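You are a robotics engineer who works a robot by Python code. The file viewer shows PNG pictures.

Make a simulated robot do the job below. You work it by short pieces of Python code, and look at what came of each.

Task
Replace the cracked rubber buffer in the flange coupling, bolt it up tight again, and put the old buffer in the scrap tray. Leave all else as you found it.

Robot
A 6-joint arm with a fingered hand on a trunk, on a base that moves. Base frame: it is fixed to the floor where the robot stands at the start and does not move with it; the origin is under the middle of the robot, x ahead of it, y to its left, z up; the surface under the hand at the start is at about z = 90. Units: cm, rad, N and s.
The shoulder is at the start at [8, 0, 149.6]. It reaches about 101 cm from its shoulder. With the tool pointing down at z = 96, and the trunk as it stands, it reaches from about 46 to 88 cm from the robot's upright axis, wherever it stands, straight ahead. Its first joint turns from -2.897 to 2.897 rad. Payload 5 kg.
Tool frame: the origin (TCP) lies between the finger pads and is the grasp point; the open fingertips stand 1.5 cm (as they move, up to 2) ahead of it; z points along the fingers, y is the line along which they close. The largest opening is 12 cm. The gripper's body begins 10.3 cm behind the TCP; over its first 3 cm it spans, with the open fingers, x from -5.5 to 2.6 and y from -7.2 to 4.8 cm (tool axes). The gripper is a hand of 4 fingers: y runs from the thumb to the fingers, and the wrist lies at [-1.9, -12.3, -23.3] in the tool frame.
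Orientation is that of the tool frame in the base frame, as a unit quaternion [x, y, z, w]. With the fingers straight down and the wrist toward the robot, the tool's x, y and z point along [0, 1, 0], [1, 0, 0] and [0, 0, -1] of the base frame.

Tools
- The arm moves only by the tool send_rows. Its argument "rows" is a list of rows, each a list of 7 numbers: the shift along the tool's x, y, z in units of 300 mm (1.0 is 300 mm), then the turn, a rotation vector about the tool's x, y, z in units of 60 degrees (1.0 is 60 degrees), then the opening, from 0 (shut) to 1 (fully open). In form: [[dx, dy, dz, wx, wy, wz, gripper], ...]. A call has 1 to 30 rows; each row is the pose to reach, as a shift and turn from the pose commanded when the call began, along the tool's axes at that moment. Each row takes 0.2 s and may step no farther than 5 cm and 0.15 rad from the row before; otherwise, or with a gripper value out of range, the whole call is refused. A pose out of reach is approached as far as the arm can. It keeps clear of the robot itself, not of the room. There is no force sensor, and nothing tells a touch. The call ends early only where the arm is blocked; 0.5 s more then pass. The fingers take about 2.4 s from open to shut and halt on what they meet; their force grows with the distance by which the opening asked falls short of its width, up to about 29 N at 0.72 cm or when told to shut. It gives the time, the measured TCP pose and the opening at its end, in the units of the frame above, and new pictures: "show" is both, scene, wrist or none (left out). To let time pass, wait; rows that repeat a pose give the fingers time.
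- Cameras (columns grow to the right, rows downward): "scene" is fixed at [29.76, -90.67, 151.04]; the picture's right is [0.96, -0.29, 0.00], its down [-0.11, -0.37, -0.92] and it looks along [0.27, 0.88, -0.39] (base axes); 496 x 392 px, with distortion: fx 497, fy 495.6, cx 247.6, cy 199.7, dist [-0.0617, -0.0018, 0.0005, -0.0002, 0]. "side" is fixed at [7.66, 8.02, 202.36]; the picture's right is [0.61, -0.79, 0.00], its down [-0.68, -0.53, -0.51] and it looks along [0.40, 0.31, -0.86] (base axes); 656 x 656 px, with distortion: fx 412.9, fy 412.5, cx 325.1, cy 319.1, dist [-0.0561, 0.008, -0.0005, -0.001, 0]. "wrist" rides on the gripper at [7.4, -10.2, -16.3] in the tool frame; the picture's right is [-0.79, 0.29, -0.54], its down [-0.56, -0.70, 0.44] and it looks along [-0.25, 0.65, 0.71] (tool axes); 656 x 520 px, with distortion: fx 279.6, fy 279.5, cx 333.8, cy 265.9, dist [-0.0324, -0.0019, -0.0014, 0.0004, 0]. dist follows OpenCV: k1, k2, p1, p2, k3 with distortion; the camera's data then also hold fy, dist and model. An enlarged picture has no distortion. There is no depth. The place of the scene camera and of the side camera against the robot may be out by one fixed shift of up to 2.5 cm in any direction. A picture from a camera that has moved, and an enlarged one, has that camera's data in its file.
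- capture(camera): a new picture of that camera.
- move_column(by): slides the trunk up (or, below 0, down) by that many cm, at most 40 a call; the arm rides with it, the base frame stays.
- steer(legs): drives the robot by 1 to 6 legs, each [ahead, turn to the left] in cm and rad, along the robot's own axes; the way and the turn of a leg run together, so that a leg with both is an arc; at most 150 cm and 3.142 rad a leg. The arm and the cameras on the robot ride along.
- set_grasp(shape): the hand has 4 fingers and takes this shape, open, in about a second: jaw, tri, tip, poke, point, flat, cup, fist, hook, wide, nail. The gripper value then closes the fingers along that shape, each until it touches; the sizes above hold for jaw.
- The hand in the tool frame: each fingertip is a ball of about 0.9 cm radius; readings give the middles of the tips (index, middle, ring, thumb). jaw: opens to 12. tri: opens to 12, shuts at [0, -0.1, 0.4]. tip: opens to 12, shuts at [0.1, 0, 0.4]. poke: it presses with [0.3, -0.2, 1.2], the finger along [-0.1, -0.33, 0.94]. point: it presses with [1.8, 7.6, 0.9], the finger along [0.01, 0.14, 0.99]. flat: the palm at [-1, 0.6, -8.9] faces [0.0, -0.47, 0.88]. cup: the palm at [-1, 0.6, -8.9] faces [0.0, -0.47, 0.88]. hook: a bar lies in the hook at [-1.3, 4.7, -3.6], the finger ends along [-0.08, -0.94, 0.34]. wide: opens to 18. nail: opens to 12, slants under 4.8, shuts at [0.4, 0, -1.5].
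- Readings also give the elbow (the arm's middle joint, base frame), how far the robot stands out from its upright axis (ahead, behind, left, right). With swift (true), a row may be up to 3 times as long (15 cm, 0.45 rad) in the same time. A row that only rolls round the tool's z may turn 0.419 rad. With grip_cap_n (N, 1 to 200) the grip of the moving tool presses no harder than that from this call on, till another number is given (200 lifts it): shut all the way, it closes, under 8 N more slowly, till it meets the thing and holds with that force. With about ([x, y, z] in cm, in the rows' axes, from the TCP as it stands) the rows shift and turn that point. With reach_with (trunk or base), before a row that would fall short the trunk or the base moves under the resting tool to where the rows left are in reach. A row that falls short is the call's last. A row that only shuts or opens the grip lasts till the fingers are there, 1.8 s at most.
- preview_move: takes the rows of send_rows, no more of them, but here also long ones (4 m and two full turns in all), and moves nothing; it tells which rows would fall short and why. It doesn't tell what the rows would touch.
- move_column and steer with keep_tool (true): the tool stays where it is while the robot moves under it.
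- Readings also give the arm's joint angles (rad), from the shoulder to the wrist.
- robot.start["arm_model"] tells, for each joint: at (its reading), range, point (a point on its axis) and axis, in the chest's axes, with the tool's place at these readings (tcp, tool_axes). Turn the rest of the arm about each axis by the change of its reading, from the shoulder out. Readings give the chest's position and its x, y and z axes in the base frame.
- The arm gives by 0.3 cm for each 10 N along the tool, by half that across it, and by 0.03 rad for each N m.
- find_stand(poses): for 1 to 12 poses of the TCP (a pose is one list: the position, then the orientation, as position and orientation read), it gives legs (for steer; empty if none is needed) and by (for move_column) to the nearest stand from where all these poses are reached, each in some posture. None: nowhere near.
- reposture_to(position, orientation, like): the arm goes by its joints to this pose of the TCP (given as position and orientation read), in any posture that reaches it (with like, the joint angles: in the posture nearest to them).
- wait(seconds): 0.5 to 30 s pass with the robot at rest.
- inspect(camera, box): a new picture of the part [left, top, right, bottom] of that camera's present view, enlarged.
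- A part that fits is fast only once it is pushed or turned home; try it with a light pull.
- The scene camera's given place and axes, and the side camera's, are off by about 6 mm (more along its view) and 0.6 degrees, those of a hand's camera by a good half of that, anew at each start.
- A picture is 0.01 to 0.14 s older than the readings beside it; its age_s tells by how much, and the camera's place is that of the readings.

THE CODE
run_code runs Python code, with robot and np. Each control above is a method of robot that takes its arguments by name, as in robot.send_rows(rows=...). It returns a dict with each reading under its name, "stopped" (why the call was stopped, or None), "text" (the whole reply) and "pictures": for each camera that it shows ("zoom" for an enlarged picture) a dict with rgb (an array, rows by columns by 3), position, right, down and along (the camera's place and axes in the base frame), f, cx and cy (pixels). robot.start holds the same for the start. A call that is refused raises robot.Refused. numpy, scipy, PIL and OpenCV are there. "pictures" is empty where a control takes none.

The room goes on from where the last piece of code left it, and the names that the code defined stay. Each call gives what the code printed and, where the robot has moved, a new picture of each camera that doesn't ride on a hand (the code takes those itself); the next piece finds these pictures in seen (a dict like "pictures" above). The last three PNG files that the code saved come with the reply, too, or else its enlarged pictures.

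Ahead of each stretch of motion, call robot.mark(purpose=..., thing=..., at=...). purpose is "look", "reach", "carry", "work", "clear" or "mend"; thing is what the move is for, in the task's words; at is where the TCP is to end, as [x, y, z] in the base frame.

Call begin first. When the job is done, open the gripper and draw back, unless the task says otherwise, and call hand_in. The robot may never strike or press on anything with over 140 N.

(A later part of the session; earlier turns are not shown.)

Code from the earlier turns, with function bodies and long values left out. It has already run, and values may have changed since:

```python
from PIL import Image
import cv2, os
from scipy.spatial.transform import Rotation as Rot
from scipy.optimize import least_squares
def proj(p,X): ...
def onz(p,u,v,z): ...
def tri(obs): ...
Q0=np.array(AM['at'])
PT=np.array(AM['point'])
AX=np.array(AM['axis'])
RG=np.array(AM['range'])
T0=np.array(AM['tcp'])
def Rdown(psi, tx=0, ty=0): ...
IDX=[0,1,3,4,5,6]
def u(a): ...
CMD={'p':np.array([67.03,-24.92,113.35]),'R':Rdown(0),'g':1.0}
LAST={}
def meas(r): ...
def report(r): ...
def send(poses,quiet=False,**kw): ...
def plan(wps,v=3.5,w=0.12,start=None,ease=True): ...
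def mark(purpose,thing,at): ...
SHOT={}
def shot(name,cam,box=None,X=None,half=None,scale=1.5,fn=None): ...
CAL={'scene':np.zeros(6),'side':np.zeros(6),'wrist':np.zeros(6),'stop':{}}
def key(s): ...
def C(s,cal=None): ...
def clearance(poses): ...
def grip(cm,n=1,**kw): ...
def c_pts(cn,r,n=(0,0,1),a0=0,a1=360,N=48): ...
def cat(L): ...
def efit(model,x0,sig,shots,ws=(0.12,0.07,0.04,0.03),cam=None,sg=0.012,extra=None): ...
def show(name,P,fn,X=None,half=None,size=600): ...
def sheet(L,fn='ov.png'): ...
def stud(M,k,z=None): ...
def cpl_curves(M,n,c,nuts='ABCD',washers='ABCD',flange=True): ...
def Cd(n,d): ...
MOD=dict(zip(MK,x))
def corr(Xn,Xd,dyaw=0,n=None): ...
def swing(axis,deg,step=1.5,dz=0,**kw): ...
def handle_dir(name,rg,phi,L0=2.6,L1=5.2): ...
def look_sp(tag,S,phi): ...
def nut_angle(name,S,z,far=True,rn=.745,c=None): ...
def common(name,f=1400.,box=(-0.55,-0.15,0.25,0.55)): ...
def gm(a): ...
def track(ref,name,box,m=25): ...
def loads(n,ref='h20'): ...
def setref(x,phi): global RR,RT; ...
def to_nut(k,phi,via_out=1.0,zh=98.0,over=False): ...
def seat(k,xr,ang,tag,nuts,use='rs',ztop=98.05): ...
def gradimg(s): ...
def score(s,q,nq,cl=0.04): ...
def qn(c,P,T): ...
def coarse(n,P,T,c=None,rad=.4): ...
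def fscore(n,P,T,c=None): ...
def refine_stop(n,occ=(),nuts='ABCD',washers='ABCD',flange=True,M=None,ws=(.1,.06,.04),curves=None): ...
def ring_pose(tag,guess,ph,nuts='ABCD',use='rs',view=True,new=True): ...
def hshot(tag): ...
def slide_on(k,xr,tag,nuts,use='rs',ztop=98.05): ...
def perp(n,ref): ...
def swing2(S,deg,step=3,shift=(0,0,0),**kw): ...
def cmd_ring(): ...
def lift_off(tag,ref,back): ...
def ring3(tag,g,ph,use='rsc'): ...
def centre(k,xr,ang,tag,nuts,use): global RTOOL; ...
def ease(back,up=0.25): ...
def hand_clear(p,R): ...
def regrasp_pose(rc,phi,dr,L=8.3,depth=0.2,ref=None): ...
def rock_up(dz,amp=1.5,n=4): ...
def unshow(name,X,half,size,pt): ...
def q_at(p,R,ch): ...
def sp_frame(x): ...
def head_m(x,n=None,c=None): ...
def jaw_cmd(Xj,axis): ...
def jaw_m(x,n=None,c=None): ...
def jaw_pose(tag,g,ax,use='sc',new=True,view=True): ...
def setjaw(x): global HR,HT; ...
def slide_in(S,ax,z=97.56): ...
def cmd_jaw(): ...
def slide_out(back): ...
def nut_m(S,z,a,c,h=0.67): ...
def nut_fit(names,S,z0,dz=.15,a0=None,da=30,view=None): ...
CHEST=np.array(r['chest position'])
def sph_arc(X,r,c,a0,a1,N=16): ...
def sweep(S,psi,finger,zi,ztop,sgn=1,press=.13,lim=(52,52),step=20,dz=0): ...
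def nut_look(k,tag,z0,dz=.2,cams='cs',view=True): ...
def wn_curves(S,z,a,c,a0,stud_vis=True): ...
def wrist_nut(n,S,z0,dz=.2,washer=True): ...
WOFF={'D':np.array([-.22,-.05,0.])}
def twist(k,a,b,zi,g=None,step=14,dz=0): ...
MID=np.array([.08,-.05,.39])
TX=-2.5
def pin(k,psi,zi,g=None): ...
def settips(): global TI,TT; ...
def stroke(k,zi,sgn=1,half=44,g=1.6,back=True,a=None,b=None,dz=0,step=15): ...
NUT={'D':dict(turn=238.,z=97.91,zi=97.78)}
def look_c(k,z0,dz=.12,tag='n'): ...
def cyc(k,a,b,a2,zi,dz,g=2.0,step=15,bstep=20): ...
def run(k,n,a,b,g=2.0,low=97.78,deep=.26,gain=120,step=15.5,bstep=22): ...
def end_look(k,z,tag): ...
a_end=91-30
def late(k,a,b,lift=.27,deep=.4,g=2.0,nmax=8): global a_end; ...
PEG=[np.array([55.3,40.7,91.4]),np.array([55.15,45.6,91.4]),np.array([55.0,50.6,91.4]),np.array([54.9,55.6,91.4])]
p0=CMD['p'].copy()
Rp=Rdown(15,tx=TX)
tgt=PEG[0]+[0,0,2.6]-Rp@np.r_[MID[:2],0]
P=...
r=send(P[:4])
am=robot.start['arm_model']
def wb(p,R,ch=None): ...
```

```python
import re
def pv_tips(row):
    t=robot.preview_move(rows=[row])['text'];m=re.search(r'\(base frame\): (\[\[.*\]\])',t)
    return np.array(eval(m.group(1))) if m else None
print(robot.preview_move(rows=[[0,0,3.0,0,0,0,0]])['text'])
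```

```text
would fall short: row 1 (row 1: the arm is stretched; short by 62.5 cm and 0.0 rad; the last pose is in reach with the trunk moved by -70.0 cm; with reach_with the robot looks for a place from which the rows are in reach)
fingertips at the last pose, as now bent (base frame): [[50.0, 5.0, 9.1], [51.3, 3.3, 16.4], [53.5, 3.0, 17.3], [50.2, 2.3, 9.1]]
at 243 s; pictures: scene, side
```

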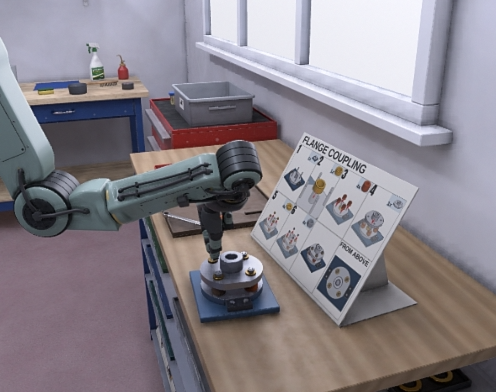

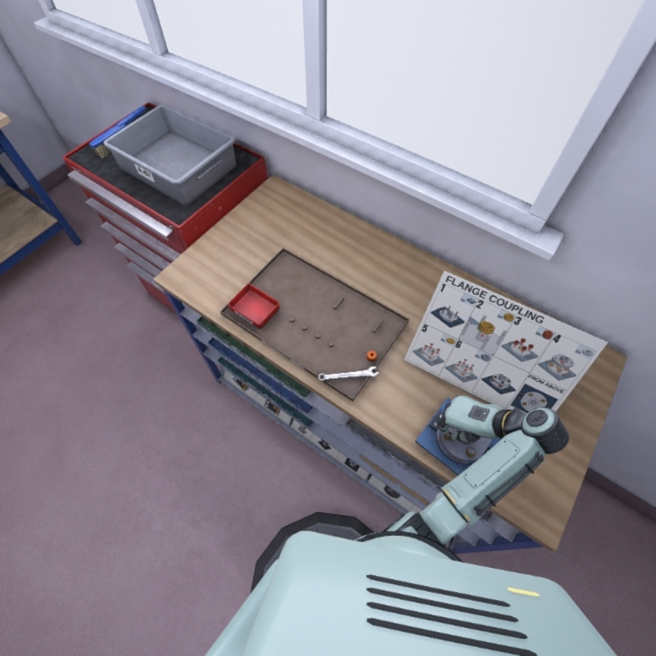

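```python
R0=np.array(am['tool_axes']).T
def _mkfk(PT,AX,Q0,T0,R0):
    def fk(q,full=False):
        R=np.eye(3);t=np.zeros(3);pts=[]
        for i in range(7):
            pts.append(R@PT[i]+t)
            if i==2: continue
            Ri=Rot.from_rotvec(AX[i]/np.linalg.norm(AX[i])*(q[i]-Q0[i])).as_matrix()
            t=R@(PT[i]-Ri@PT[i])+t; R=R@Ri
        if full: return R@T0+t,R@R0,np.array(pts)
        return R@T0+t,R@R0
    return fk
fk=_mkfk(PT.copy(),AX.copy(),Q0.copy(),T0.copy(),R0.copy())
def resync(n=24):
    rng=np.random.default_rng(1);D=[]
    for i in range(n):
        d=rng.uniform(-1.5,1.5,3);w=rng.normal(size=3);w*=rng.uniform(0,2.9)/np.linalg.norm(w)
        T=pv_tips([float(x) for x in np.r_[d,w,CMD['g']]])
        if T is not None: D.append((d*30,Rot.from_rotvec(w*np.pi/3).as_matrix(),T))
    p,R=meas(LAST['r']);ft=np.array(LAST['r']['fingertips'])
    def f(x):
        Rr=Rot.from_rotvec(x[3:6]).as_matrix()@R;t=x[6:].reshape(4,3)
        return np.concatenate([((x[:3]+Rr@d)+t@(Rr@W).T-T).ravel() for d,W,T in D])
    s=least_squares(f,np.r_[p,0,0,0,ft.ravel()]);x=s.x
    Rr=Rot.from_rotvec(x[3:6]).as_matrix()@R
    print('cmd',x[:3],'rms',np.sqrt((s.fun**2).mean()).round(3),'rot vs old CMD',np.degrees(Rot.from_matrix(Rr@CMD['R'].T).as_rotvec()).round(2),'tips',x[6:].reshape(4,3)[[0,3]].round(2).tolist())
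    return x[:3],Rr
pc,Rc=resync();CMD.update(p=pc,R=Rc)
def send(poses,quiet=False,**kw):
    """poses: list of (p,R,g) in the base frame, one per row"""
    r=None
    for i in range(0,len(poses),30):
        ch=poses[i:i+30];rows=[]
        for p,R,g in ch:
            d=CMD['R'].T@(np.array(p)-CMD['p'])/30
            w=Rot.from_matrix(CMD['R'].T@R).as_rotvec()/(np.pi/3)
            rows.append([float(x) for x in np.r_[d,w,min(1,max(0,g))]])
        if not kw.get('reach_with'):
            t=robot.preview_move(rows=rows)['text']
            if 'would fall short' in t: raise RuntimeError('not sent: '+t)
        r=robot.send_rows(rows=rows,**kw)
        LAST['r']=r
        CMD.update(p=np.array(ch[-1][0],float),R=ch[-1][1],g=ch[-1][2])
        if r['stopped'] or 'out of reach' in r['text']:
            print('STOPPED',r['text']); report(r); raise RuntimeError('stopped')
    if not quiet: report(r)
    return r
def wb(p,R,ch=None):
    q,e=q_at(p,R,CHEST if ch is None else ch);return round(float(q[5]),3) if e<1e-3 else 'X%.3f'%e
print(CHEST,[wb([50.02,-.3,z],CMD['R']) for z in(98.6,99.2,99.4,100.06)])
for k,psis in(('A',(-98,-90,10)),('B',(-10,85,92,100)),('C',(-107,-100,-92,-85))):
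    for ty in(0,8,-8,14,-14):
        print(k,ty,[[wb(np.r_[stud(MOD,k)[:2],98.6],Rdown(ps,TX,ty),CHEST+[0,0,dz]) for ps in psis] for dz in(0,1.9)])
```

```text
cmd [50.024 -0.212 99.418] rms 0.027 rot vs old CMD [ 0.04 -0.16 -0.14] tips [[0.2, 1.2, 0.49], [0.0, -1.5, 0.3]]
[ -0.06   0.01 154.04] [-1.994, -2.007, 'X0.004', 'X0.020']
A 0 [[-2.007, -1.929, -1.326], [-1.967, -1.888, -1.272]]
A 8 [[-1.915, -1.827, -1.401], [-1.875, -1.786, -1.35]]
A -8 [['X0.087', 'X0.009', -1.247], ['X0.044', -1.975, -1.19]]
A 14 [[-1.839, -1.742, -1.452], [-1.799, -1.7, -1.405]]
A -14 [['X0.151', 'X0.071', -1.189], ['X0.106', 'X0.027', -1.131]]
B 0 [[-1.235, -1.936, -1.987, 'X0.044'], [-1.179, -1.895, -1.945, -1.996]]
B 8 [[-1.234, -1.984, 'X0.028', 'X0.088'], [-1.179, -1.941, -1.982, 'X0.022']]
B -8 [[-1.241, -1.874, -1.932, -1.994], [-1.186, -1.834, -1.892, -1.953]]
B 14 [[-1.236, 'X0.002', 'X0.052', 'X0.091'], [-1.183, -1.963, -1.996, 'X0.025']]
B -14 [[-1.249, -1.819, -1.883, -1.952], [-1.196, -1.779, -1.844, -1.912]]
C 0 [['X0.096', 'X0.031', -1.967, -1.904], ['X0.046', -1.993, -1.926, -1.863]]
C 8 [['X0.015', -1.96, -1.884, -1.813], [-1.98, -1.919, -1.844, -1.773]]
C -8 [['X0.172', 'X0.110', 'X0.035', -1.979], ['X0.118', 'X0.058', -1.995, -1.939]]
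C 14 [[-1.965, -1.897, -1.814, -1.736], [-1.925, -1.858, -1.774, -1.696]]
C -14 [['X0.224', 'X0.164', 'X0.091', 'X0.023'], ['X0.163', 'X0.108', 'X0.038', -1.986]]
at 243 s; pictures: scene, side
```

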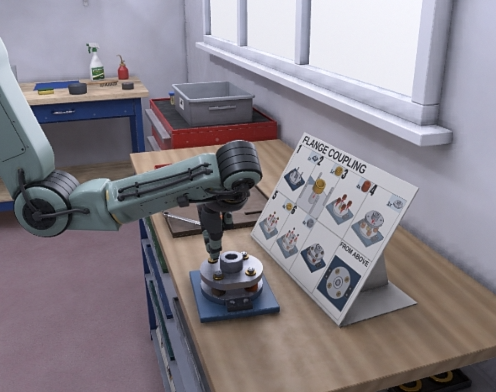

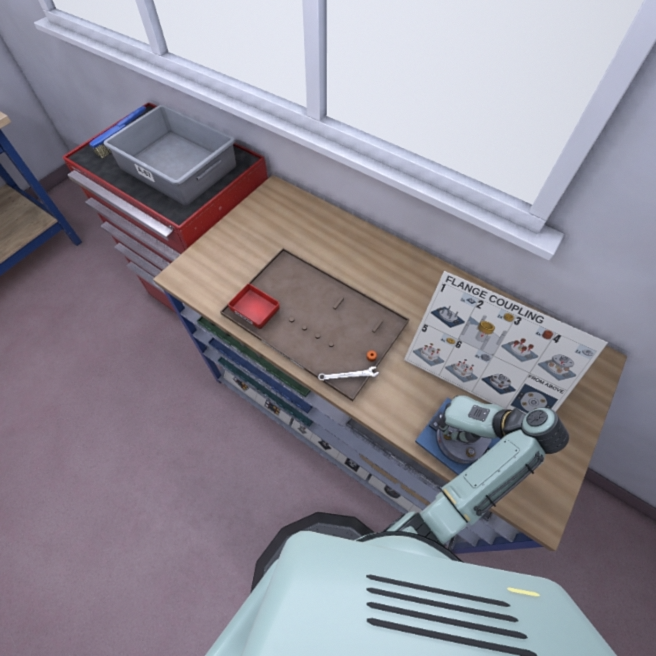

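```python
ps=CMD['p'].copy()
Rp=Rdown(20,tx=TX)
tgt=PEG[0]+[0,0,2.4]-Rp@np.r_[MID[:2],0]
P=plan([(ps+[0,.1,1.3],Rdown(82,tx=TX),None),((51.2,12,101.3),Rdown(60,tx=TX),None),((54.7,35,97.2),Rdown(27,tx=TX),None),(tgt,Rp,None)],v=[1.0,4,4.2,2.2],w=.14)
clearance(P);print(len(P));print([p.round(1).tolist() for p,_,_ in P[:5]])
mark('carry','nut D of the flange coupling',tgt)
r=send(P);print(r['fingertips'])
for c_,cam in(('c','scene'),('s','side'),('w','wrist')): shot(c_+'p1',cam,X=PEG[0]+[0,0,1],half=5,fn='t')
os.remove('t.png')
ring=lambda X,rr,n=16:np.array([X+rr*u(a) for a in np.arange(0,360,360/n)])
sheet([show(c_+'p1',ring(PEG[0],.775),None,X=PEG[0]+[0,0,1],half=3,size=500) for c_ in 'csw'])
```

```text
clear wrist/hand/cam [25.026  7.03  31.714] ik err 0.0 q end [-0.766  0.286  0.     1.411 -0.298 -1.071  0.475]
16
[[50.0, -0.2, 99.9], [50.0, -0.1, 100.7], [50.1, 1.3, 101.0], [50.5, 5.3, 101.2], [51.0, 9.9, 101.3]]
t 247.0 p [55.38 40.71 93.82] dp [0.006 0.068 0.018] drot(deg,base) [-0.11  0.42  0.3 ] yaw 20.3 grip 0.99 STOP: None
[[0.25, 1.18, 0.51], [-1.13, -0.14, -6.91], [-3.29, -0.44, -7.78], [0.16, -1.5, 0.21]]
at 247 s; pictures: scene, side, ov.png
```

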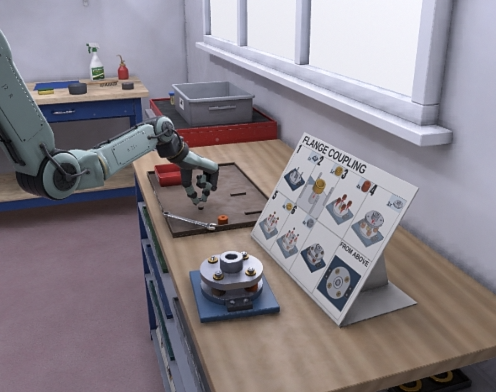

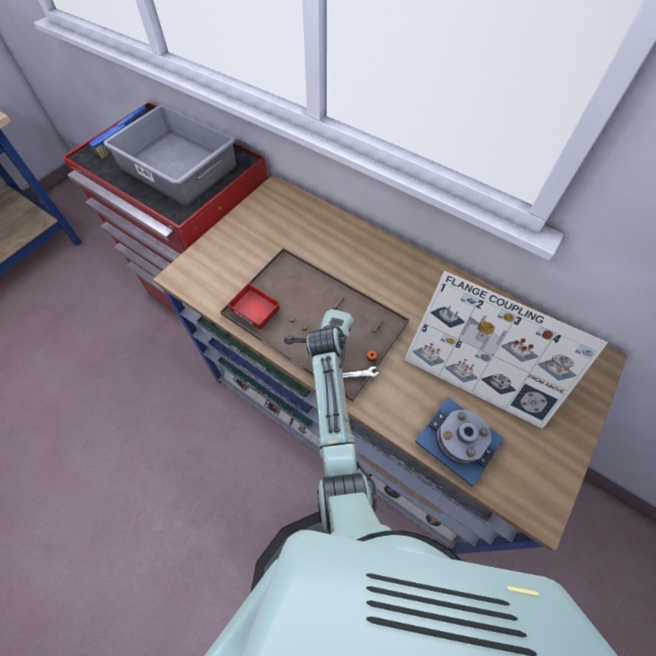

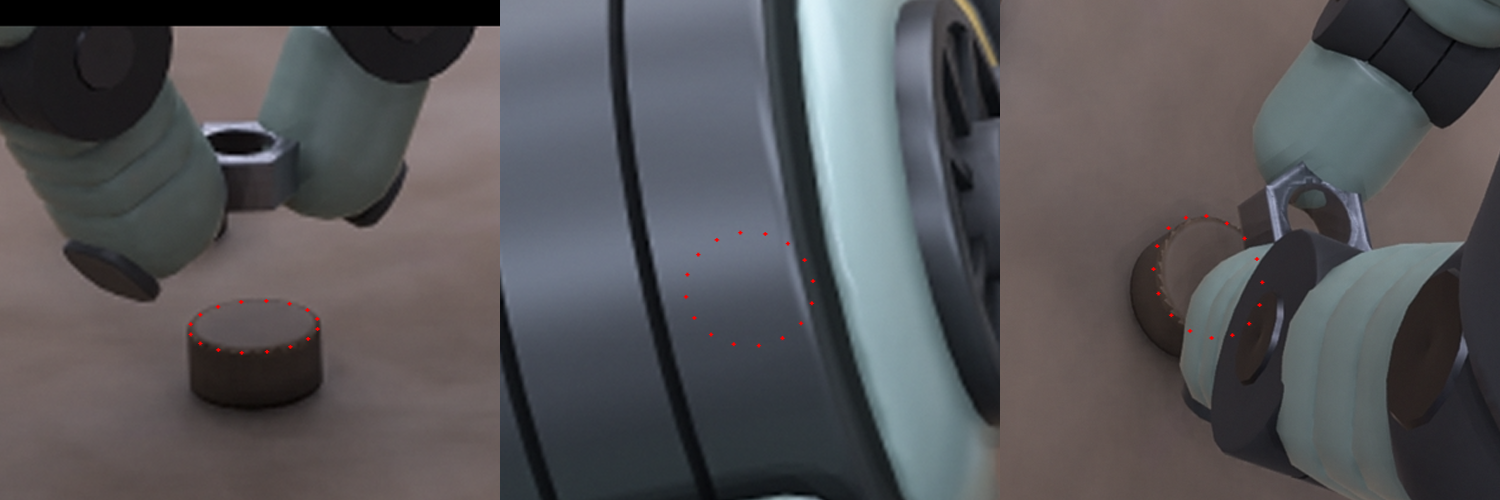

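```python
def nutM(X,a,c,tilt=(0,0),h=.67):
    Rt=Rot.from_rotvec(np.radians([tilt[0],tilt[1],0])).as_matrix()
    P,T=cat([nut_m(X,X[2],a,c,h),c_pts(X,.445,N=20)])
    return (P-X)@Rt.T+X,T@Rt.T
def visible(n,P,c=None):
    """drops points that lie on the green fingers"""
    s=SHOT[n];c=c or C(n);q=(proj(c,P)+.5)/s['scale']-.5;im=cv2.GaussianBlur(s['rgb'],(0,0),1.5).astype(float);H,W=im.shape[:2]
    gr=(im[...,1]-(im[...,0]+im[...,2])/2)/(im.mean(-1)+10)>.045
    ppc=s['f']/((P-c['position'])@c['along']).mean();k=max(1,int(ppc*.06))
    gr=cv2.erode(gr.astype(np.uint8),np.ones((2*k+1,2*k+1),np.uint8))
    return gr[np.clip(q[:,1].round().astype(int),0,H-1),np.clip(q[:,0].round().astype(int),0,W-1)]==0
def held_nut(tag,X0,a0,cams='cw',rad=.3,view=True,tilt=3):
    ns=[c_+tag for c_ in cams];obs=[]
    for n in ns:
        P,T=nutM(X0,a0,C(n));m=visible(n,P);d,sc=coarse(n,P[m],T[m],rad=rad);obs.append((C(n),*proj(C(n),X0+d)[0]))
    X=tri(obs)[0] if len(ns)>1 else X0+d
    M={n:visible(n,nutM(X,a0,C(n))[0]) for n in ns}
    def model(x,n,c):
        P,T=nutM(X,a0,c);Rt=Rot.from_rotvec(np.radians([x[4],x[5],x[3]])).as_matrix();return ((P-X)@Rt.T+x[:3])[M[n]],(T@Rt.T)[M[n]]
    x,sd=efit(model,np.r_[X,0,0,0],[.2,.2,.2,5,tilt,tilt],ns,ws=(.08,.05,.03))
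    print('nut top',x[:3].round(3),'ang %.1f'%(a0+x[3]),'tilt',x[4:].round(1),'sd',sd.round(2),[fscore(n,*model(x,n,C(n))) for n in ns])
    V=[show(n,model(x,n,C(n))[0],None,X=x[:3]-[0,0,.5],half=2,size=480) for n in ns]
    return x[:3],a0+x[3],x[4:],V
def peg_fit(tag,X0,cams='cw'):
    ns=[c_+tag for c_ in cams];M={n:visible(n,c_pts(X0,.78)[0]) for n in ns};obs=[]
    for n in ns:
        P,T=c_pts(X0,.78);d,sc=coarse(n,P[M[n]],T[M[n]],rad=.35);obs.append((C(n),*proj(C(n),X0+d)[0]))
    X=tri(obs)[0]
    model=lambda x,n,c:tuple(v[M[n]] for v in c_pts(x[:3],x[3]))
    x,sd=efit(model,np.r_[X,.78],[.2,.2,.2,.02],ns,ws=(.08,.05,.03))
    print('peg',x.round(3),'sd',sd.round(2),[fscore(n,*model(x,n,C(n))) for n in ns])
    return x[:3],[show(n,model(x,n,C(n))[0],None,X=x[:3],half=2,size=480) for n in ns]
p,R=meas(LAST['r'])
Xn,an,tl,V=held_nut('p1',p+R@[.1,-.1,0.0],20+30)
Xp,V2=peg_fit('p1',PEG[0])
print('in tool',R.T@(Xn-p),'nut-peg',Xn-Xp)
Image.fromarray(np.vstack([np.hstack(V),np.hstack(V2)])).save('ov.png')
```

```text
nut top [55.223 40.601 93.873] ang 50.3 tilt [-0.8  0.5] sd [0.   0.   0.   0.68 0.33 0.47] [0.44, 0.51]
peg [55.185 40.685 91.42   0.775] sd [0.01 0.01 0.01 0.  ] [0.4, 0.11]
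in tool [-0.047 -0.183 -0.059] nut-peg [ 0.038 -0.083  2.453]
at 247 s; pictures: ov.png
```

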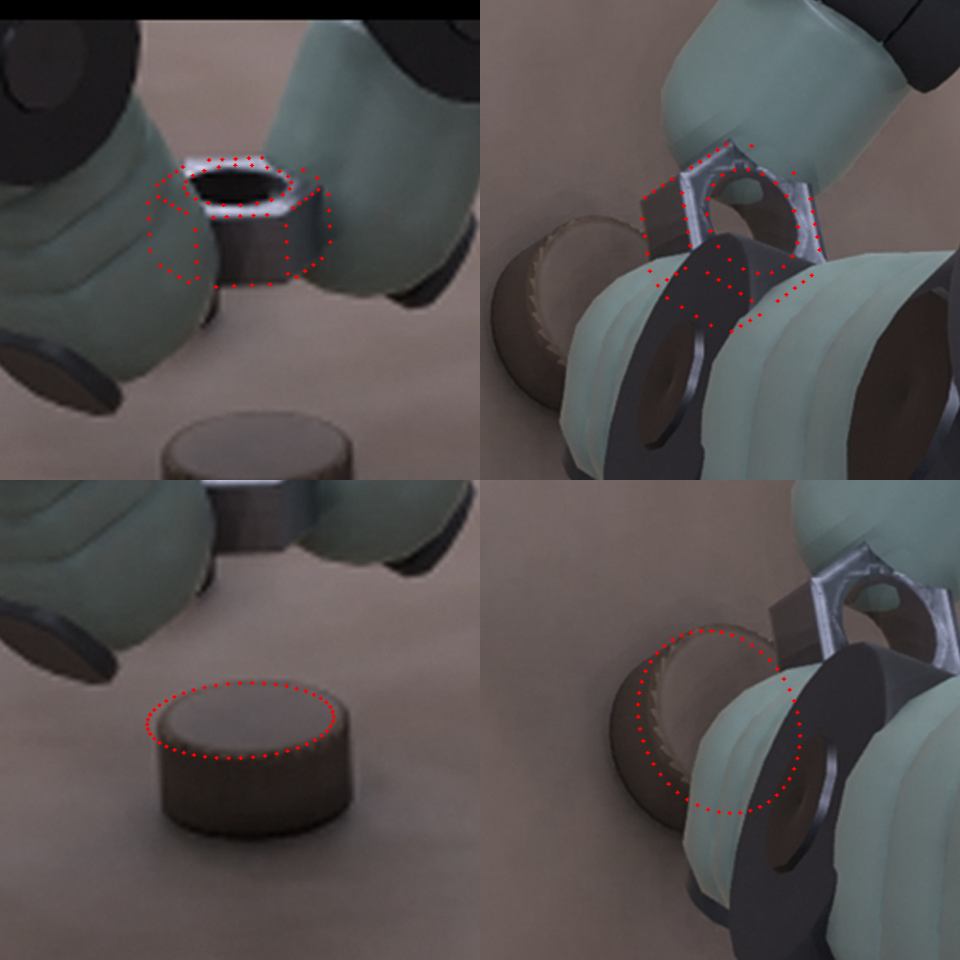

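```python
t1=CMD['p']+[.09,.10,-1.5]
mark('carry','nut D of the flange coupling',t1)
P=[(CMD['p']+[.08,.09,-.7],CMD['R'],0),(CMD['p']+[.09,.1,-1.2],CMD['R'],0),(t1+[0,0,.1],CMD['R'],0),(t1,CMD['R'],0)]
r=send(P,grip_cap_n=4);print(r['fingertips'])
def three(tag,X,half=2.2,cams='cw',size=480,P=None):
    nm={'c':'scene','s':'side','w':'wrist'}
    for c_ in cams: shot(c_+tag,nm[c_],X=X,half=max(half*1.6,3),fn='t')
    os.remove('t.png')
    return [show(c_+tag,np.zeros((1,3)) if P is None else P,None,X=X,half=half,size=size) for c_ in cams]
V=three('p2',PEG[0]+[0,0,.4])
mark('clear','nut D of the flange coupling',t1)
r=grip(2.1)
V+=three('p3',PEG[0]+[0,0,.4])
Image.fromarray(np.vstack([np.hstack(V[:2]),np.hstack(V[2:])])).save('ov.png')
```

```text
t 248.3 p [55.46 40.72 92.37] dp [-0.004 -0.022  0.068] drot(deg,base) [-0.11  0.42  0.3 ] yaw 20.3 grip 0.98 STOP: None
[[0.25, 1.18, 0.51], [-1.11, -0.41, -6.57], [-3.37, -0.67, -7.49], [0.01, -1.51, 0.29]]
t 250.0 p [55.45 40.72 92.36] dp [-0.014 -0.022  0.058] drot(deg,base) [-0.11  0.42  0.3 ] yaw 20.3 grip 1.99 STOP: None
  tips [0.15, 1.97, 0.53] [-0.03, -2.08, 0.29]
at 250 s; pictures: scene, side, ov.png
```

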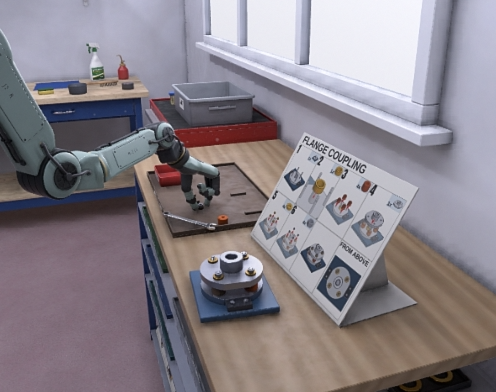

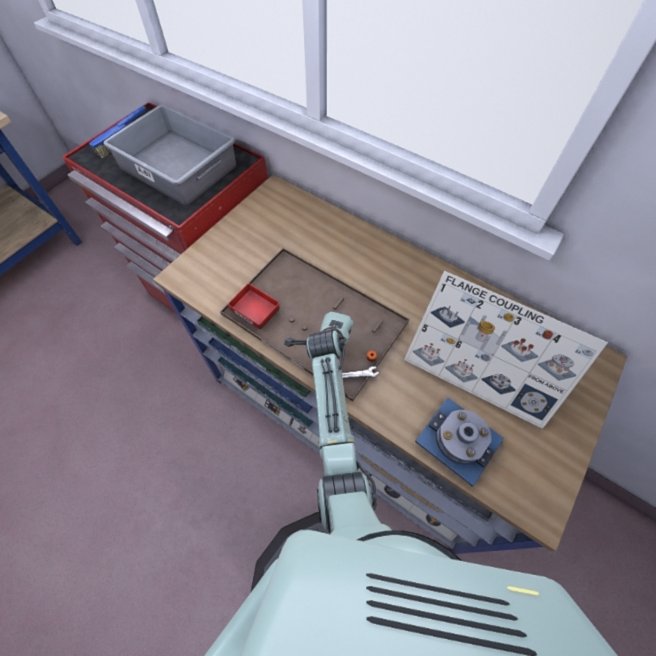

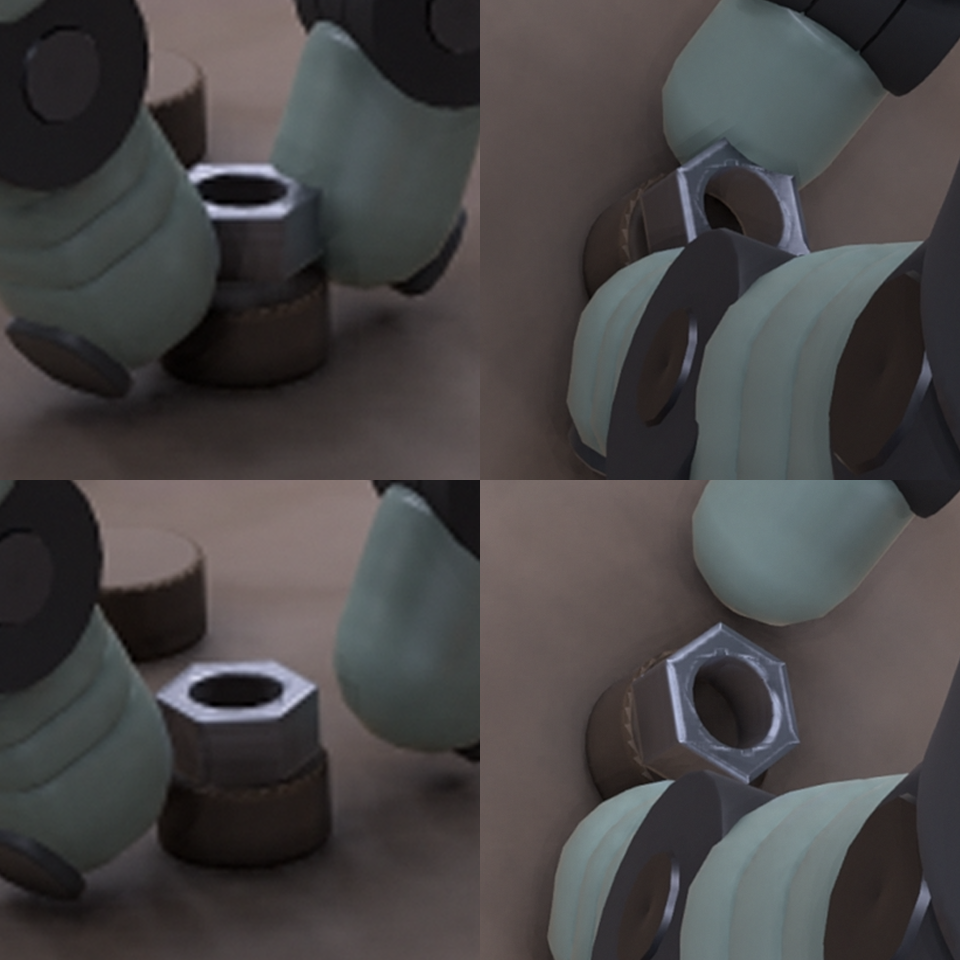

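```python
PICK={0:(CMD['p'].copy(),CMD['R'].copy())}
print(CAL['wrist'],CAL['scene'],CAL['side'])
```

```text
[-0.36   0.13   0.25   0.003 -0.004 -0.001] [ 1.324  0.162 -1.018 -0.002  0.007  0.004] [ 1.161 -0.552 -0.902  0.004 -0.001 -0.008]
at 250 s; pictures: none, as the robot has not moved
```

```python
CH2=CHEST+[0,0,1.9]
for i in range(4): print(i,[ (q_at(PEG[i]+[0,0,.9],Rdown(ps,TX),CH2)[0][3].round(2),round(q_at(PEG[i]+[0,0,.9],Rdown(ps,TX),CH2)[1],4)) for ps in(0,20,45)])
TYK={'A':0,'B':-2,'C':3,'D':0}
def pin(k,psi,zi,g=None):
    R=Rdown(psi,tx=TX,ty=TYK[k]);return (np.r_[stud(MOD,k)[:2],zi]-WOFF[k]-R@MID,R,CMD['g'] if g is None else g/12)
mark('clear','nut D of the flange coupling',CMD['p']+[0,0,1.9])
r=robot.move_column(by=1.9);LAST['r']=r;print(r['text'])
pc,Rc=resync();CHEST=CHEST+[0,0,pc[2]-CMD['p'][2]];CMD.update(p=pc,R=Rc);print(CHEST)
```

```text
0 [(np.float64(1.22), np.float64(0.0)), (np.float64(1.31), np.float64(0.0)), (np.float64(1.31), np.float64(0.0))]
1 [(np.float64(1.04), np.float64(0.0)), (np.float64(1.16), np.float64(0.0)), (np.float64(1.18), np.float64(0.0))]
2 [(np.float64(0.79), np.float64(0.0)), (np.float64(0.97), np.float64(0.0)), (np.float64(1.01), np.float64(0.0))]
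3 [(np.float64(0.21), np.float64(0.0109)), (np.float64(0.03), np.float64(0.0744)), (np.float64(0.03), np.float64(0.1166))]
time_s: 250.9
position: [55.43, 40.89, 94.12]
orientation: [0.571, 0.82, 0.015, 0.01]
grip_width: 1.99
shape: tip
fingertips: [[0.15, 1.97, 0.53], [-1.07, -0.41, -5.6], [-3.32, -0.93, -6.54], [-0.03, -2.08, 0.29]]
joint angles: [-0.764, 0.291, 0.0, 1.36, -0.3, -1.028, 0.483]
elbow: [18.98, 10.61, 118.08]
trunk travel left (down, up): [-83.9, 0.1]
robot x, y, heading: [-0.51, 0.21, -0.007]
stands out: [61.0, 29.6, 45.1, 33.8]
chest position: [-0.04, 0.06, 155.95]
chest axes: [[1.0, 0.0, -0.0002], [0.0, 1.0, -0.0002], [0.0002, 0.0002, 1.0]]
cmd [55.453 40.747 94.2  ] rms 0.028 rot vs old CMD [ 0.01 -0.01  0.01] tips [[0.1, 1.9, 0.49], [0.01, -2.11, 0.3]]
[ -0.06    0.01  155.937]
at 251 s; pictures: scene, side
```

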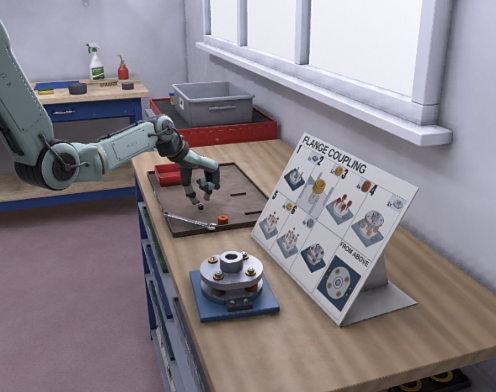

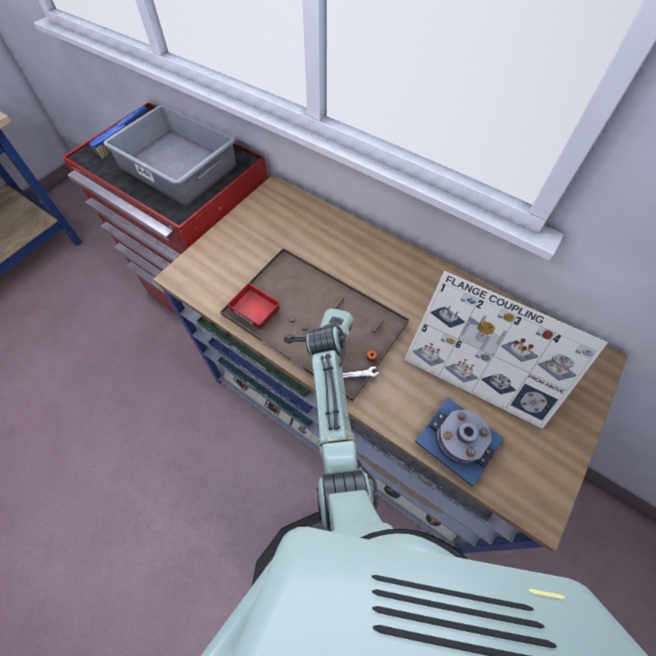

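```python
WOFF['C']=np.array([-.18,-.03,0.])
pe,Re,_=pin('C',-48,97.82)
P=plan([((55.6,34,97),Rdown(10,TX),2.3),((56.4,7,101),Rdown(-38,TX,3),None),(pe+[0,.15,1.9],Re,None),(pe,Re,None)],v=[3.5,4.3,3,1],w=.14)
clearance(P+twist('C',-48,-102,97.82)+twist('C',-102,6,97.82));print(len(P))
mark('reach','nut C of the flange coupling',pe)
r=send(P);print(r['fingertips'])
NAT=np.array([.03,-.14])
def cal_nut(k,z,tag,a=None,view=True):
    """where the nut stands against the pinch, by the wrist camera; gives the offset of the real hand from the commanded one"""
    S=stud(MOD,k);X=np.r_[S[:2],z]
    for c_,cam in(('c','scene'),('s','side'),('w','wrist')): shot(c_+tag,cam,X=X-[0,0,.3],half=3 if cam!='side' else 3.5,fn='t')
    os.remove('t.png');n='w'+tag;s=SHOT[n];p,R=meas(s['r'])
    CAL['stop'][key(s)]=np.r_[CMD['p']-p,Rot.from_matrix(CMD['R']@R.T).as_rotvec()]
    c=C(n);best=None
    for a_ in([a] if a is not None else np.arange(0,60,4.)):
        P,T=cat([nut_m(S,z,a_,c),c_pts(X,.445,N=16)]);m=visible(n,P,c);d,sc=coarse(n,P[m],T[m],c,rad=.45)
        if best is None or sc>best[0]: best=(sc,a_,d)
    sc,a_,d=best;Y=onz(c,*proj(c,X+d)[0],z)
    off=X-Y;print(k,'score',sc,'angle',a_,'real hand - commanded',off.round(3))
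    if view: sheet([show('c'+tag,nut_m(S,z,a_,C('c'+tag))[0][::2],None,X=X,half=2.3,size=420),show('s'+tag,nut_m(S,z,a_,C('s'+tag))[0][::2],None,X=X,half=2.3,size=420),show(n,nut_m(Y,z,a_,c)[0][::2],None,X=X,half=2.3,size=420)])
    return off
cal_nut('C',97.835,'c1')
```

```text
clear wrist/hand/cam [16.899  4.753  9.258] ik err 0.0 q end [ 0.149 -0.034  0.     1.885  0.216 -1.193 -0.246]
15
t 254.4 p [56.58 -0.68 98.24] dp [0.032 0.166 0.033] drot(deg,base) [0.19 0.11 0.27] yaw -47.9 grip 2.3 STOP: None
[[0.09, 1.99, 0.45], [-1.07, -0.41, -5.6], [-3.32, -0.93, -6.54], [-0.09, -2.19, 0.33]]
C score 0.51 angle 0.0 real hand - commanded [0.049 0.051 0.   ]
at 254 s; pictures: scene, side, ov.png
```

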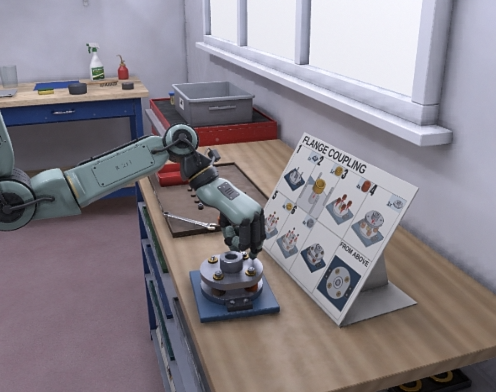

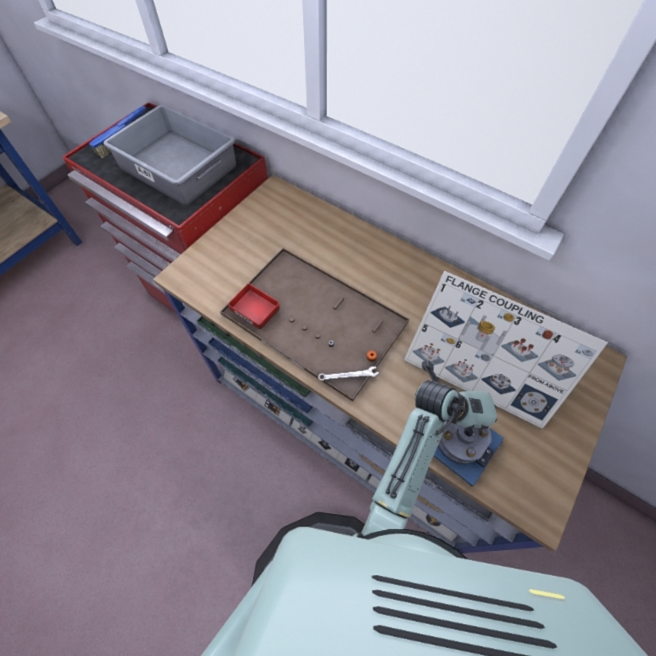

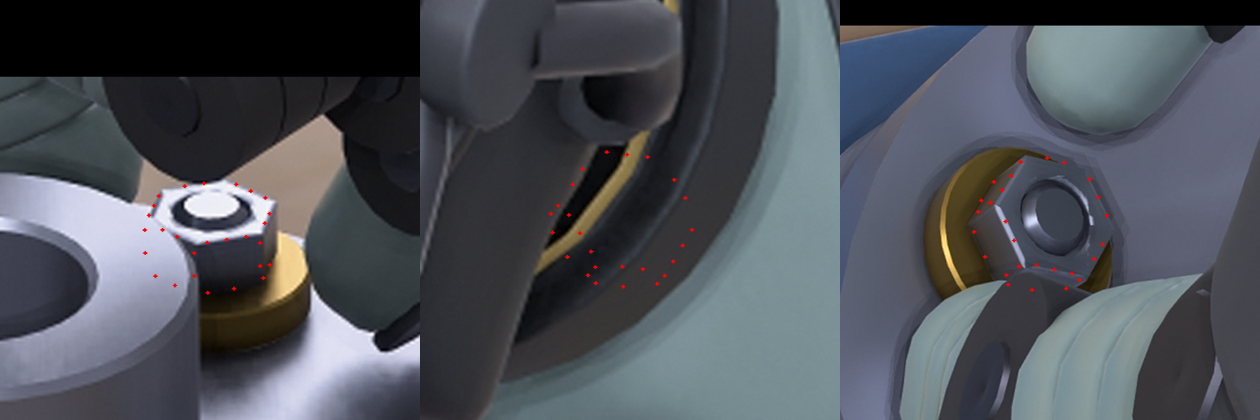

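```python
WOFF['C']=np.array([0.,.02,0.]);MID=np.array([.08,-.09,.39])
NUT['C']=dict(z=97.835,turn=63.,zi=97.78)
P=[pin('C',-55,97.78,2.0)]+twist('C',-55,-82,97.78,2.0,step=14)+cyc('C',-82,4,-103,97.78,0,step=15,bstep=22)
mark('work','nut C of the flange coupling',P[-1][0])
try: r=send(P,grip_cap_n=10)
except robot.Refused as e: print(e)
print(r['fingertips'])
cal_nut('C',97.87,'c2')
print(nut_fit(['cc2'],stud(MOD,'C'),97.87))
```

```text
t 260.5 p [56.4  -0.87 98.35] dp [ 0.093 -0.017  0.181] drot(deg,base) [-0.41 -0.24 -0.15] yaw -103.3 grip 1.85 STOP: None
[[0.14, 1.7, 0.51], [-1.11, -0.38, -5.48], [-3.32, -0.85, -6.47], [0.03, -2.01, 0.4]]
C score 0.46 angle 32.0 real hand - commanded [ 0.141 -0.2    0.   ]
(97.993, 19.5, 0.26)
at 261 s; pictures: scene, side, ov.png
```

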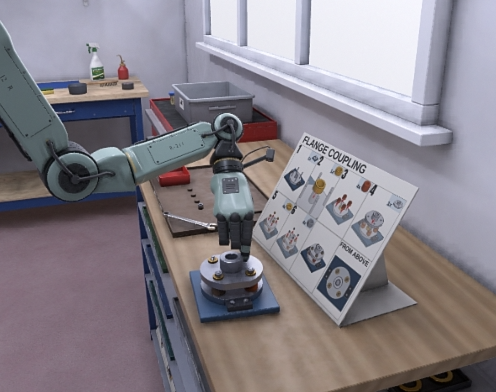

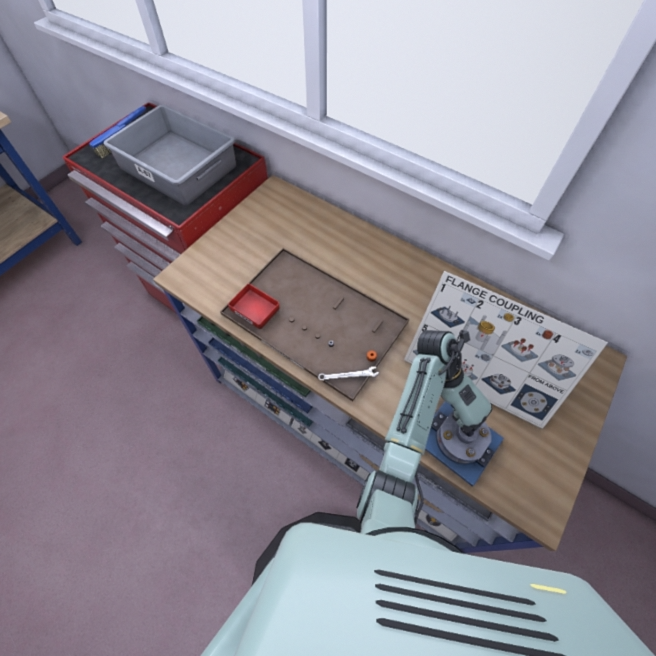

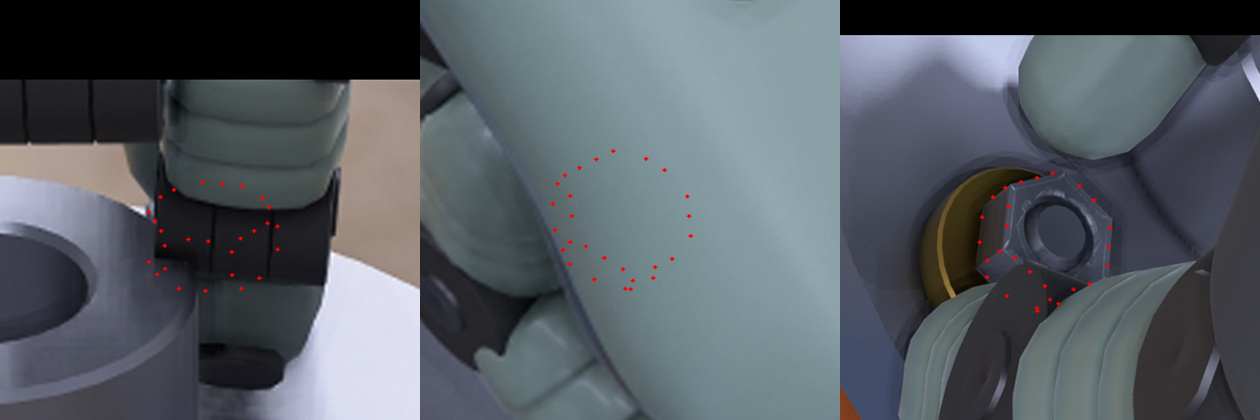

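```python
NUT['C'].update(z=97.868,turn=155.)
def zfit(k,z1,a=None,dz=.12):
    S=stud(MOD,k);shot('cn','scene',X=np.r_[S[:2],z1-.2],half=3,fn='t');os.remove('t.png')
    res=nut_fit(['cn'],S,z1,dz,a0=a,da=12)
    return res,show('cn',nut_m(S,res[0],res[1],C('cn'))[0][::3],None,X=np.r_[S[:2],z1-.3],half=2.2,size=400)
def run_e(k,n,a,b,g=2.0,low=97.78,deep=.26,gain=120,step=15.5,bstep=22,first=None,tol=.035):
    """strokes that end with the fingers shut at b; first: yaw at which the open fingers stand now"""
    N=NUT[k];V=[];sg=np.sign(b-a)
    for j in range(n):
        z1=N['z']+sg*gain/360*.125;zi0=max(low,N['z']-deep);zi1=max(low,z1-deep)
        if first is not None and j==0: P=[(CMD['p'],CMD['R'],0)]+twist(k,first,b,N['zi'],0,step=step,dz=zi1-N['zi'])
        else: P=[(CMD['p'],CMD['R'],g/12)]+twist(k,b,a,N['zi'],g,step=bstep,dz=zi0-N['zi'])+[pin(k,a,zi0,0)]+twist(k,a,b,zi0,0,step=step,dz=zi1-zi0)
        N['zi']=zi1
        mark('work','nut %s of the flange coupling'%k,P[-1][0])
        r=send(P,quiet=True)
        res,v=zfit(k,z1,b-30);V.append(v)
        print('t',r['time_s'],'pred z %.3f'%z1,'fit',res,'dp',(np.array(r['position'])-CMD['p']).round(2),r['fingertips'][0],r['fingertips'][3])
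        N['turn']+=sg*gain
        if res[2]>.3:
            N['z']=(res[0]*2+z1)/3
            if abs(res[0]-z1)>tol: print('off prediction'); break
        else: N['z']=z1
    sheet(V[-3:])
run_e('C',3,-101,4,first=-103)
```

```text
t 263.6 pred z 97.910 fit (97.885, 31.0, 0.46) dp [0.13 0.03 0.2 ] [0.24, 1.19, 0.57] [0.09, -1.36, 0.32]
t 269.2 pred z 97.935 fit (97.926, 31.0, 0.44) dp [0.08 0.01 0.16] [0.16, 1.24, 0.42] [0.09, -1.36, 0.32]
t 274.9 pred z 97.971 fit (97.968, 31.0, 0.42) dp [ 0.08 -0.02  0.21] [0.17, 1.31, 0.5] [0.2, -1.38, 0.27]
at 275 s; pictures: scene, side, ov.png
```

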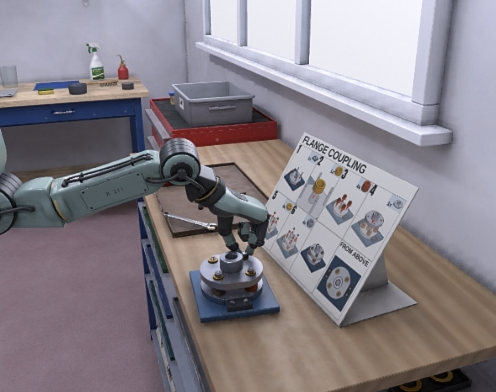

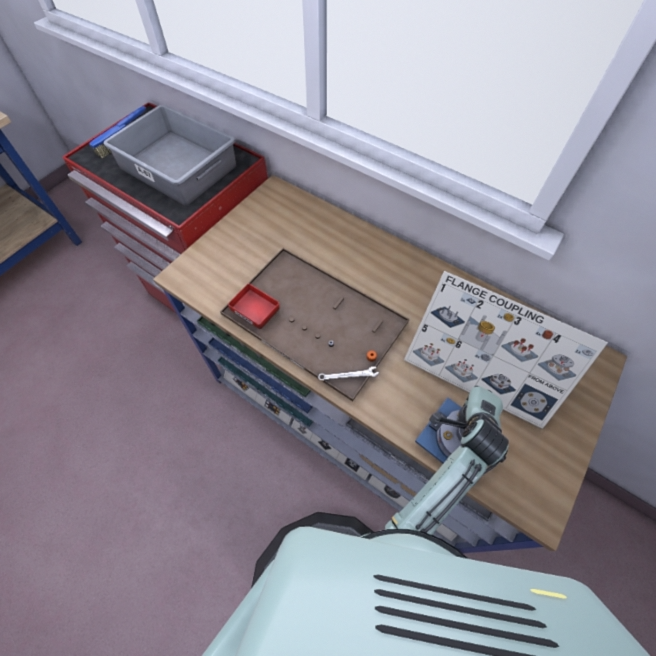

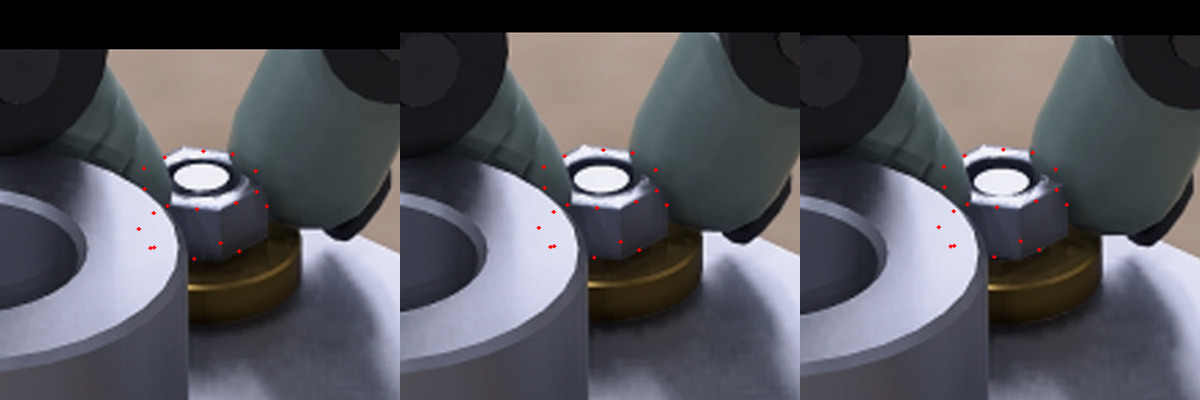

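```python
run_e('C',8,-102,4,low=97.82,deep=.24)
```

```text
t 280.7 pred z 98.011 fit (98.012, 31.0, 0.4) dp [0.15 0.02 0.18] [0.2, 1.23, 0.55] [0.04, -1.49, 0.3]
t 286.2 pred z 98.053 fit (98.031, 37.0, 0.25) dp [ 0.06 -0.01 -0.01] [0.33, 0.99, 0.38] [0.17, -1.23, 0.18]
t 291.5 pred z 98.095 fit (98.078, 32.5, 0.41) dp [ 0.06  0.03 -0.06] [0.31, 1.35, 0.44] [0.11, -1.34, 0.3]
t 297.0 pred z 98.125 fit (98.117, 31.0, 0.41) dp [ 0.11  0.06 -0.11] [0.14, 1.22, 0.4] [0.14, -1.47, 0.26]
t 302.6 pred z 98.161 fit (98.16, 32.5, 0.4) dp [ 0.06  0.05 -0.1 ] [0.24, 1.35, 0.46] [0.0, -1.42, 0.37]
t 308.7 pred z 98.202 fit (98.204, 31.0, 0.41) dp [0.04 0.04 0.16] [0.16, 1.23, 0.48] [0.14, -1.53, 0.31]
t 314.5 pred z 98.245 fit (98.247, 35.5, 0.43) dp [0.03 0.03 0.17] [0.16, 1.23, 0.48] [0.14, -1.53, 0.31]
t 320.2 pred z 98.288 fit (98.292, 25.0, 0.41) dp [ 0.08 -0.02  0.06] [0.18, 1.34, 0.53] [0.13, -1.4, 0.32]
at 320 s; pictures: scene, side, ov.png
```

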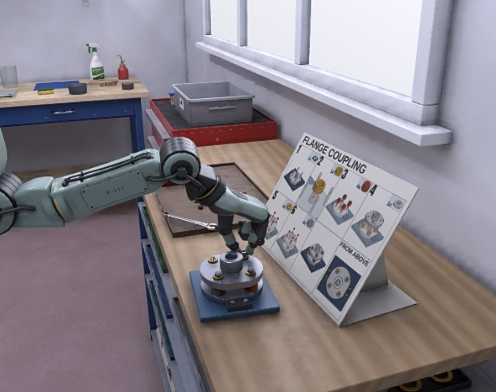

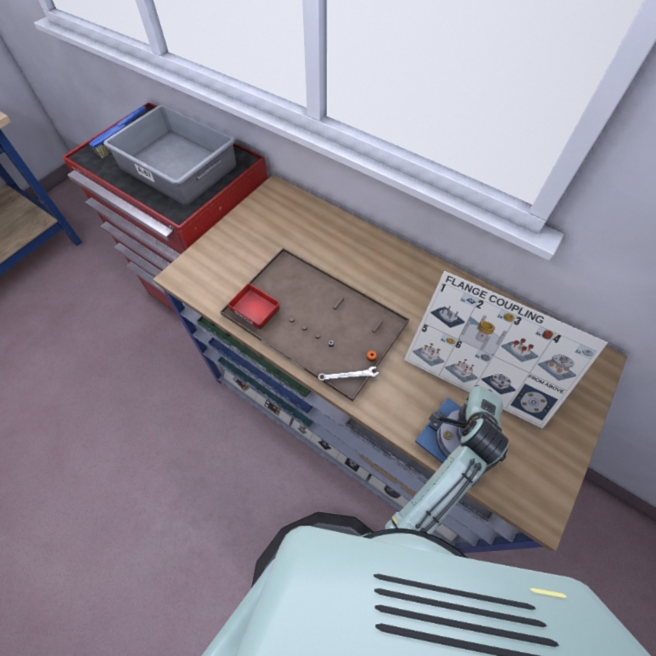

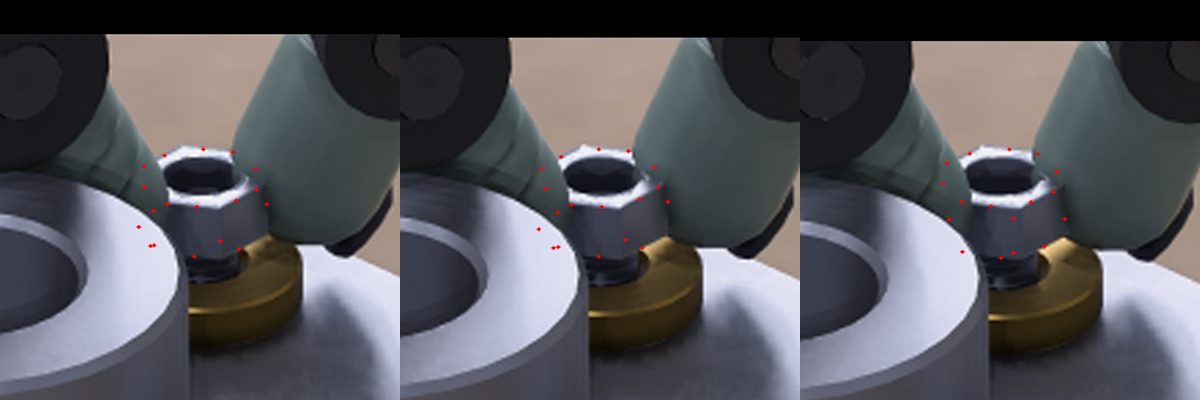

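```python
def late_e(k,a,b,deep=.36,lift=.25,g=2.0,nmax=2):
    N=NUT[k];V=[]
    for j in range(nmax):
        zi0=N['z']-deep;z1=N['z']+.042
        P=[(CMD['p'],CMD['R'],g/12)]+twist(k,b,a,N['zi'],g,step=22,dz=zi0-N['zi'])+[pin(k,a,zi0,0)]+twist(k,a,b,zi0,0,step=15.5,dz=lift)
        N['zi']=zi0+lift
        mark('work','nut %s of the flange coupling'%k,P[-1][0])
        r=send(P,quiet=True);res,v=zfit(k,z1+.1,b-30,dz=.25);V.append(v)
        print('t',r['time_s'],'pred z %.3f'%z1,'fit',res,'dp',(np.array(r['position'])-CMD['p']).round(2),r['fingertips'][0],r['fingertips'][3])
        N['z']=z1
        if abs(res[0]-z1)>.025 or res[2]<.3: break
    V=[cv2.resize(v,(480,480)) for v in V]+three('le',np.r_[stud(MOD,k)[:2],98.2],cams='w');sheet(V)
late_e('C',-102,4)
```

```text
t 325.9 pred z 98.333 fit (98.509, 34.0, 0.49) dp [ 0.01  0.03 -0.1 ] [0.28, 1.16, 0.48] [0.13, -1.4, 0.32]
at 326 s; pictures: scene, side, ov.png
```

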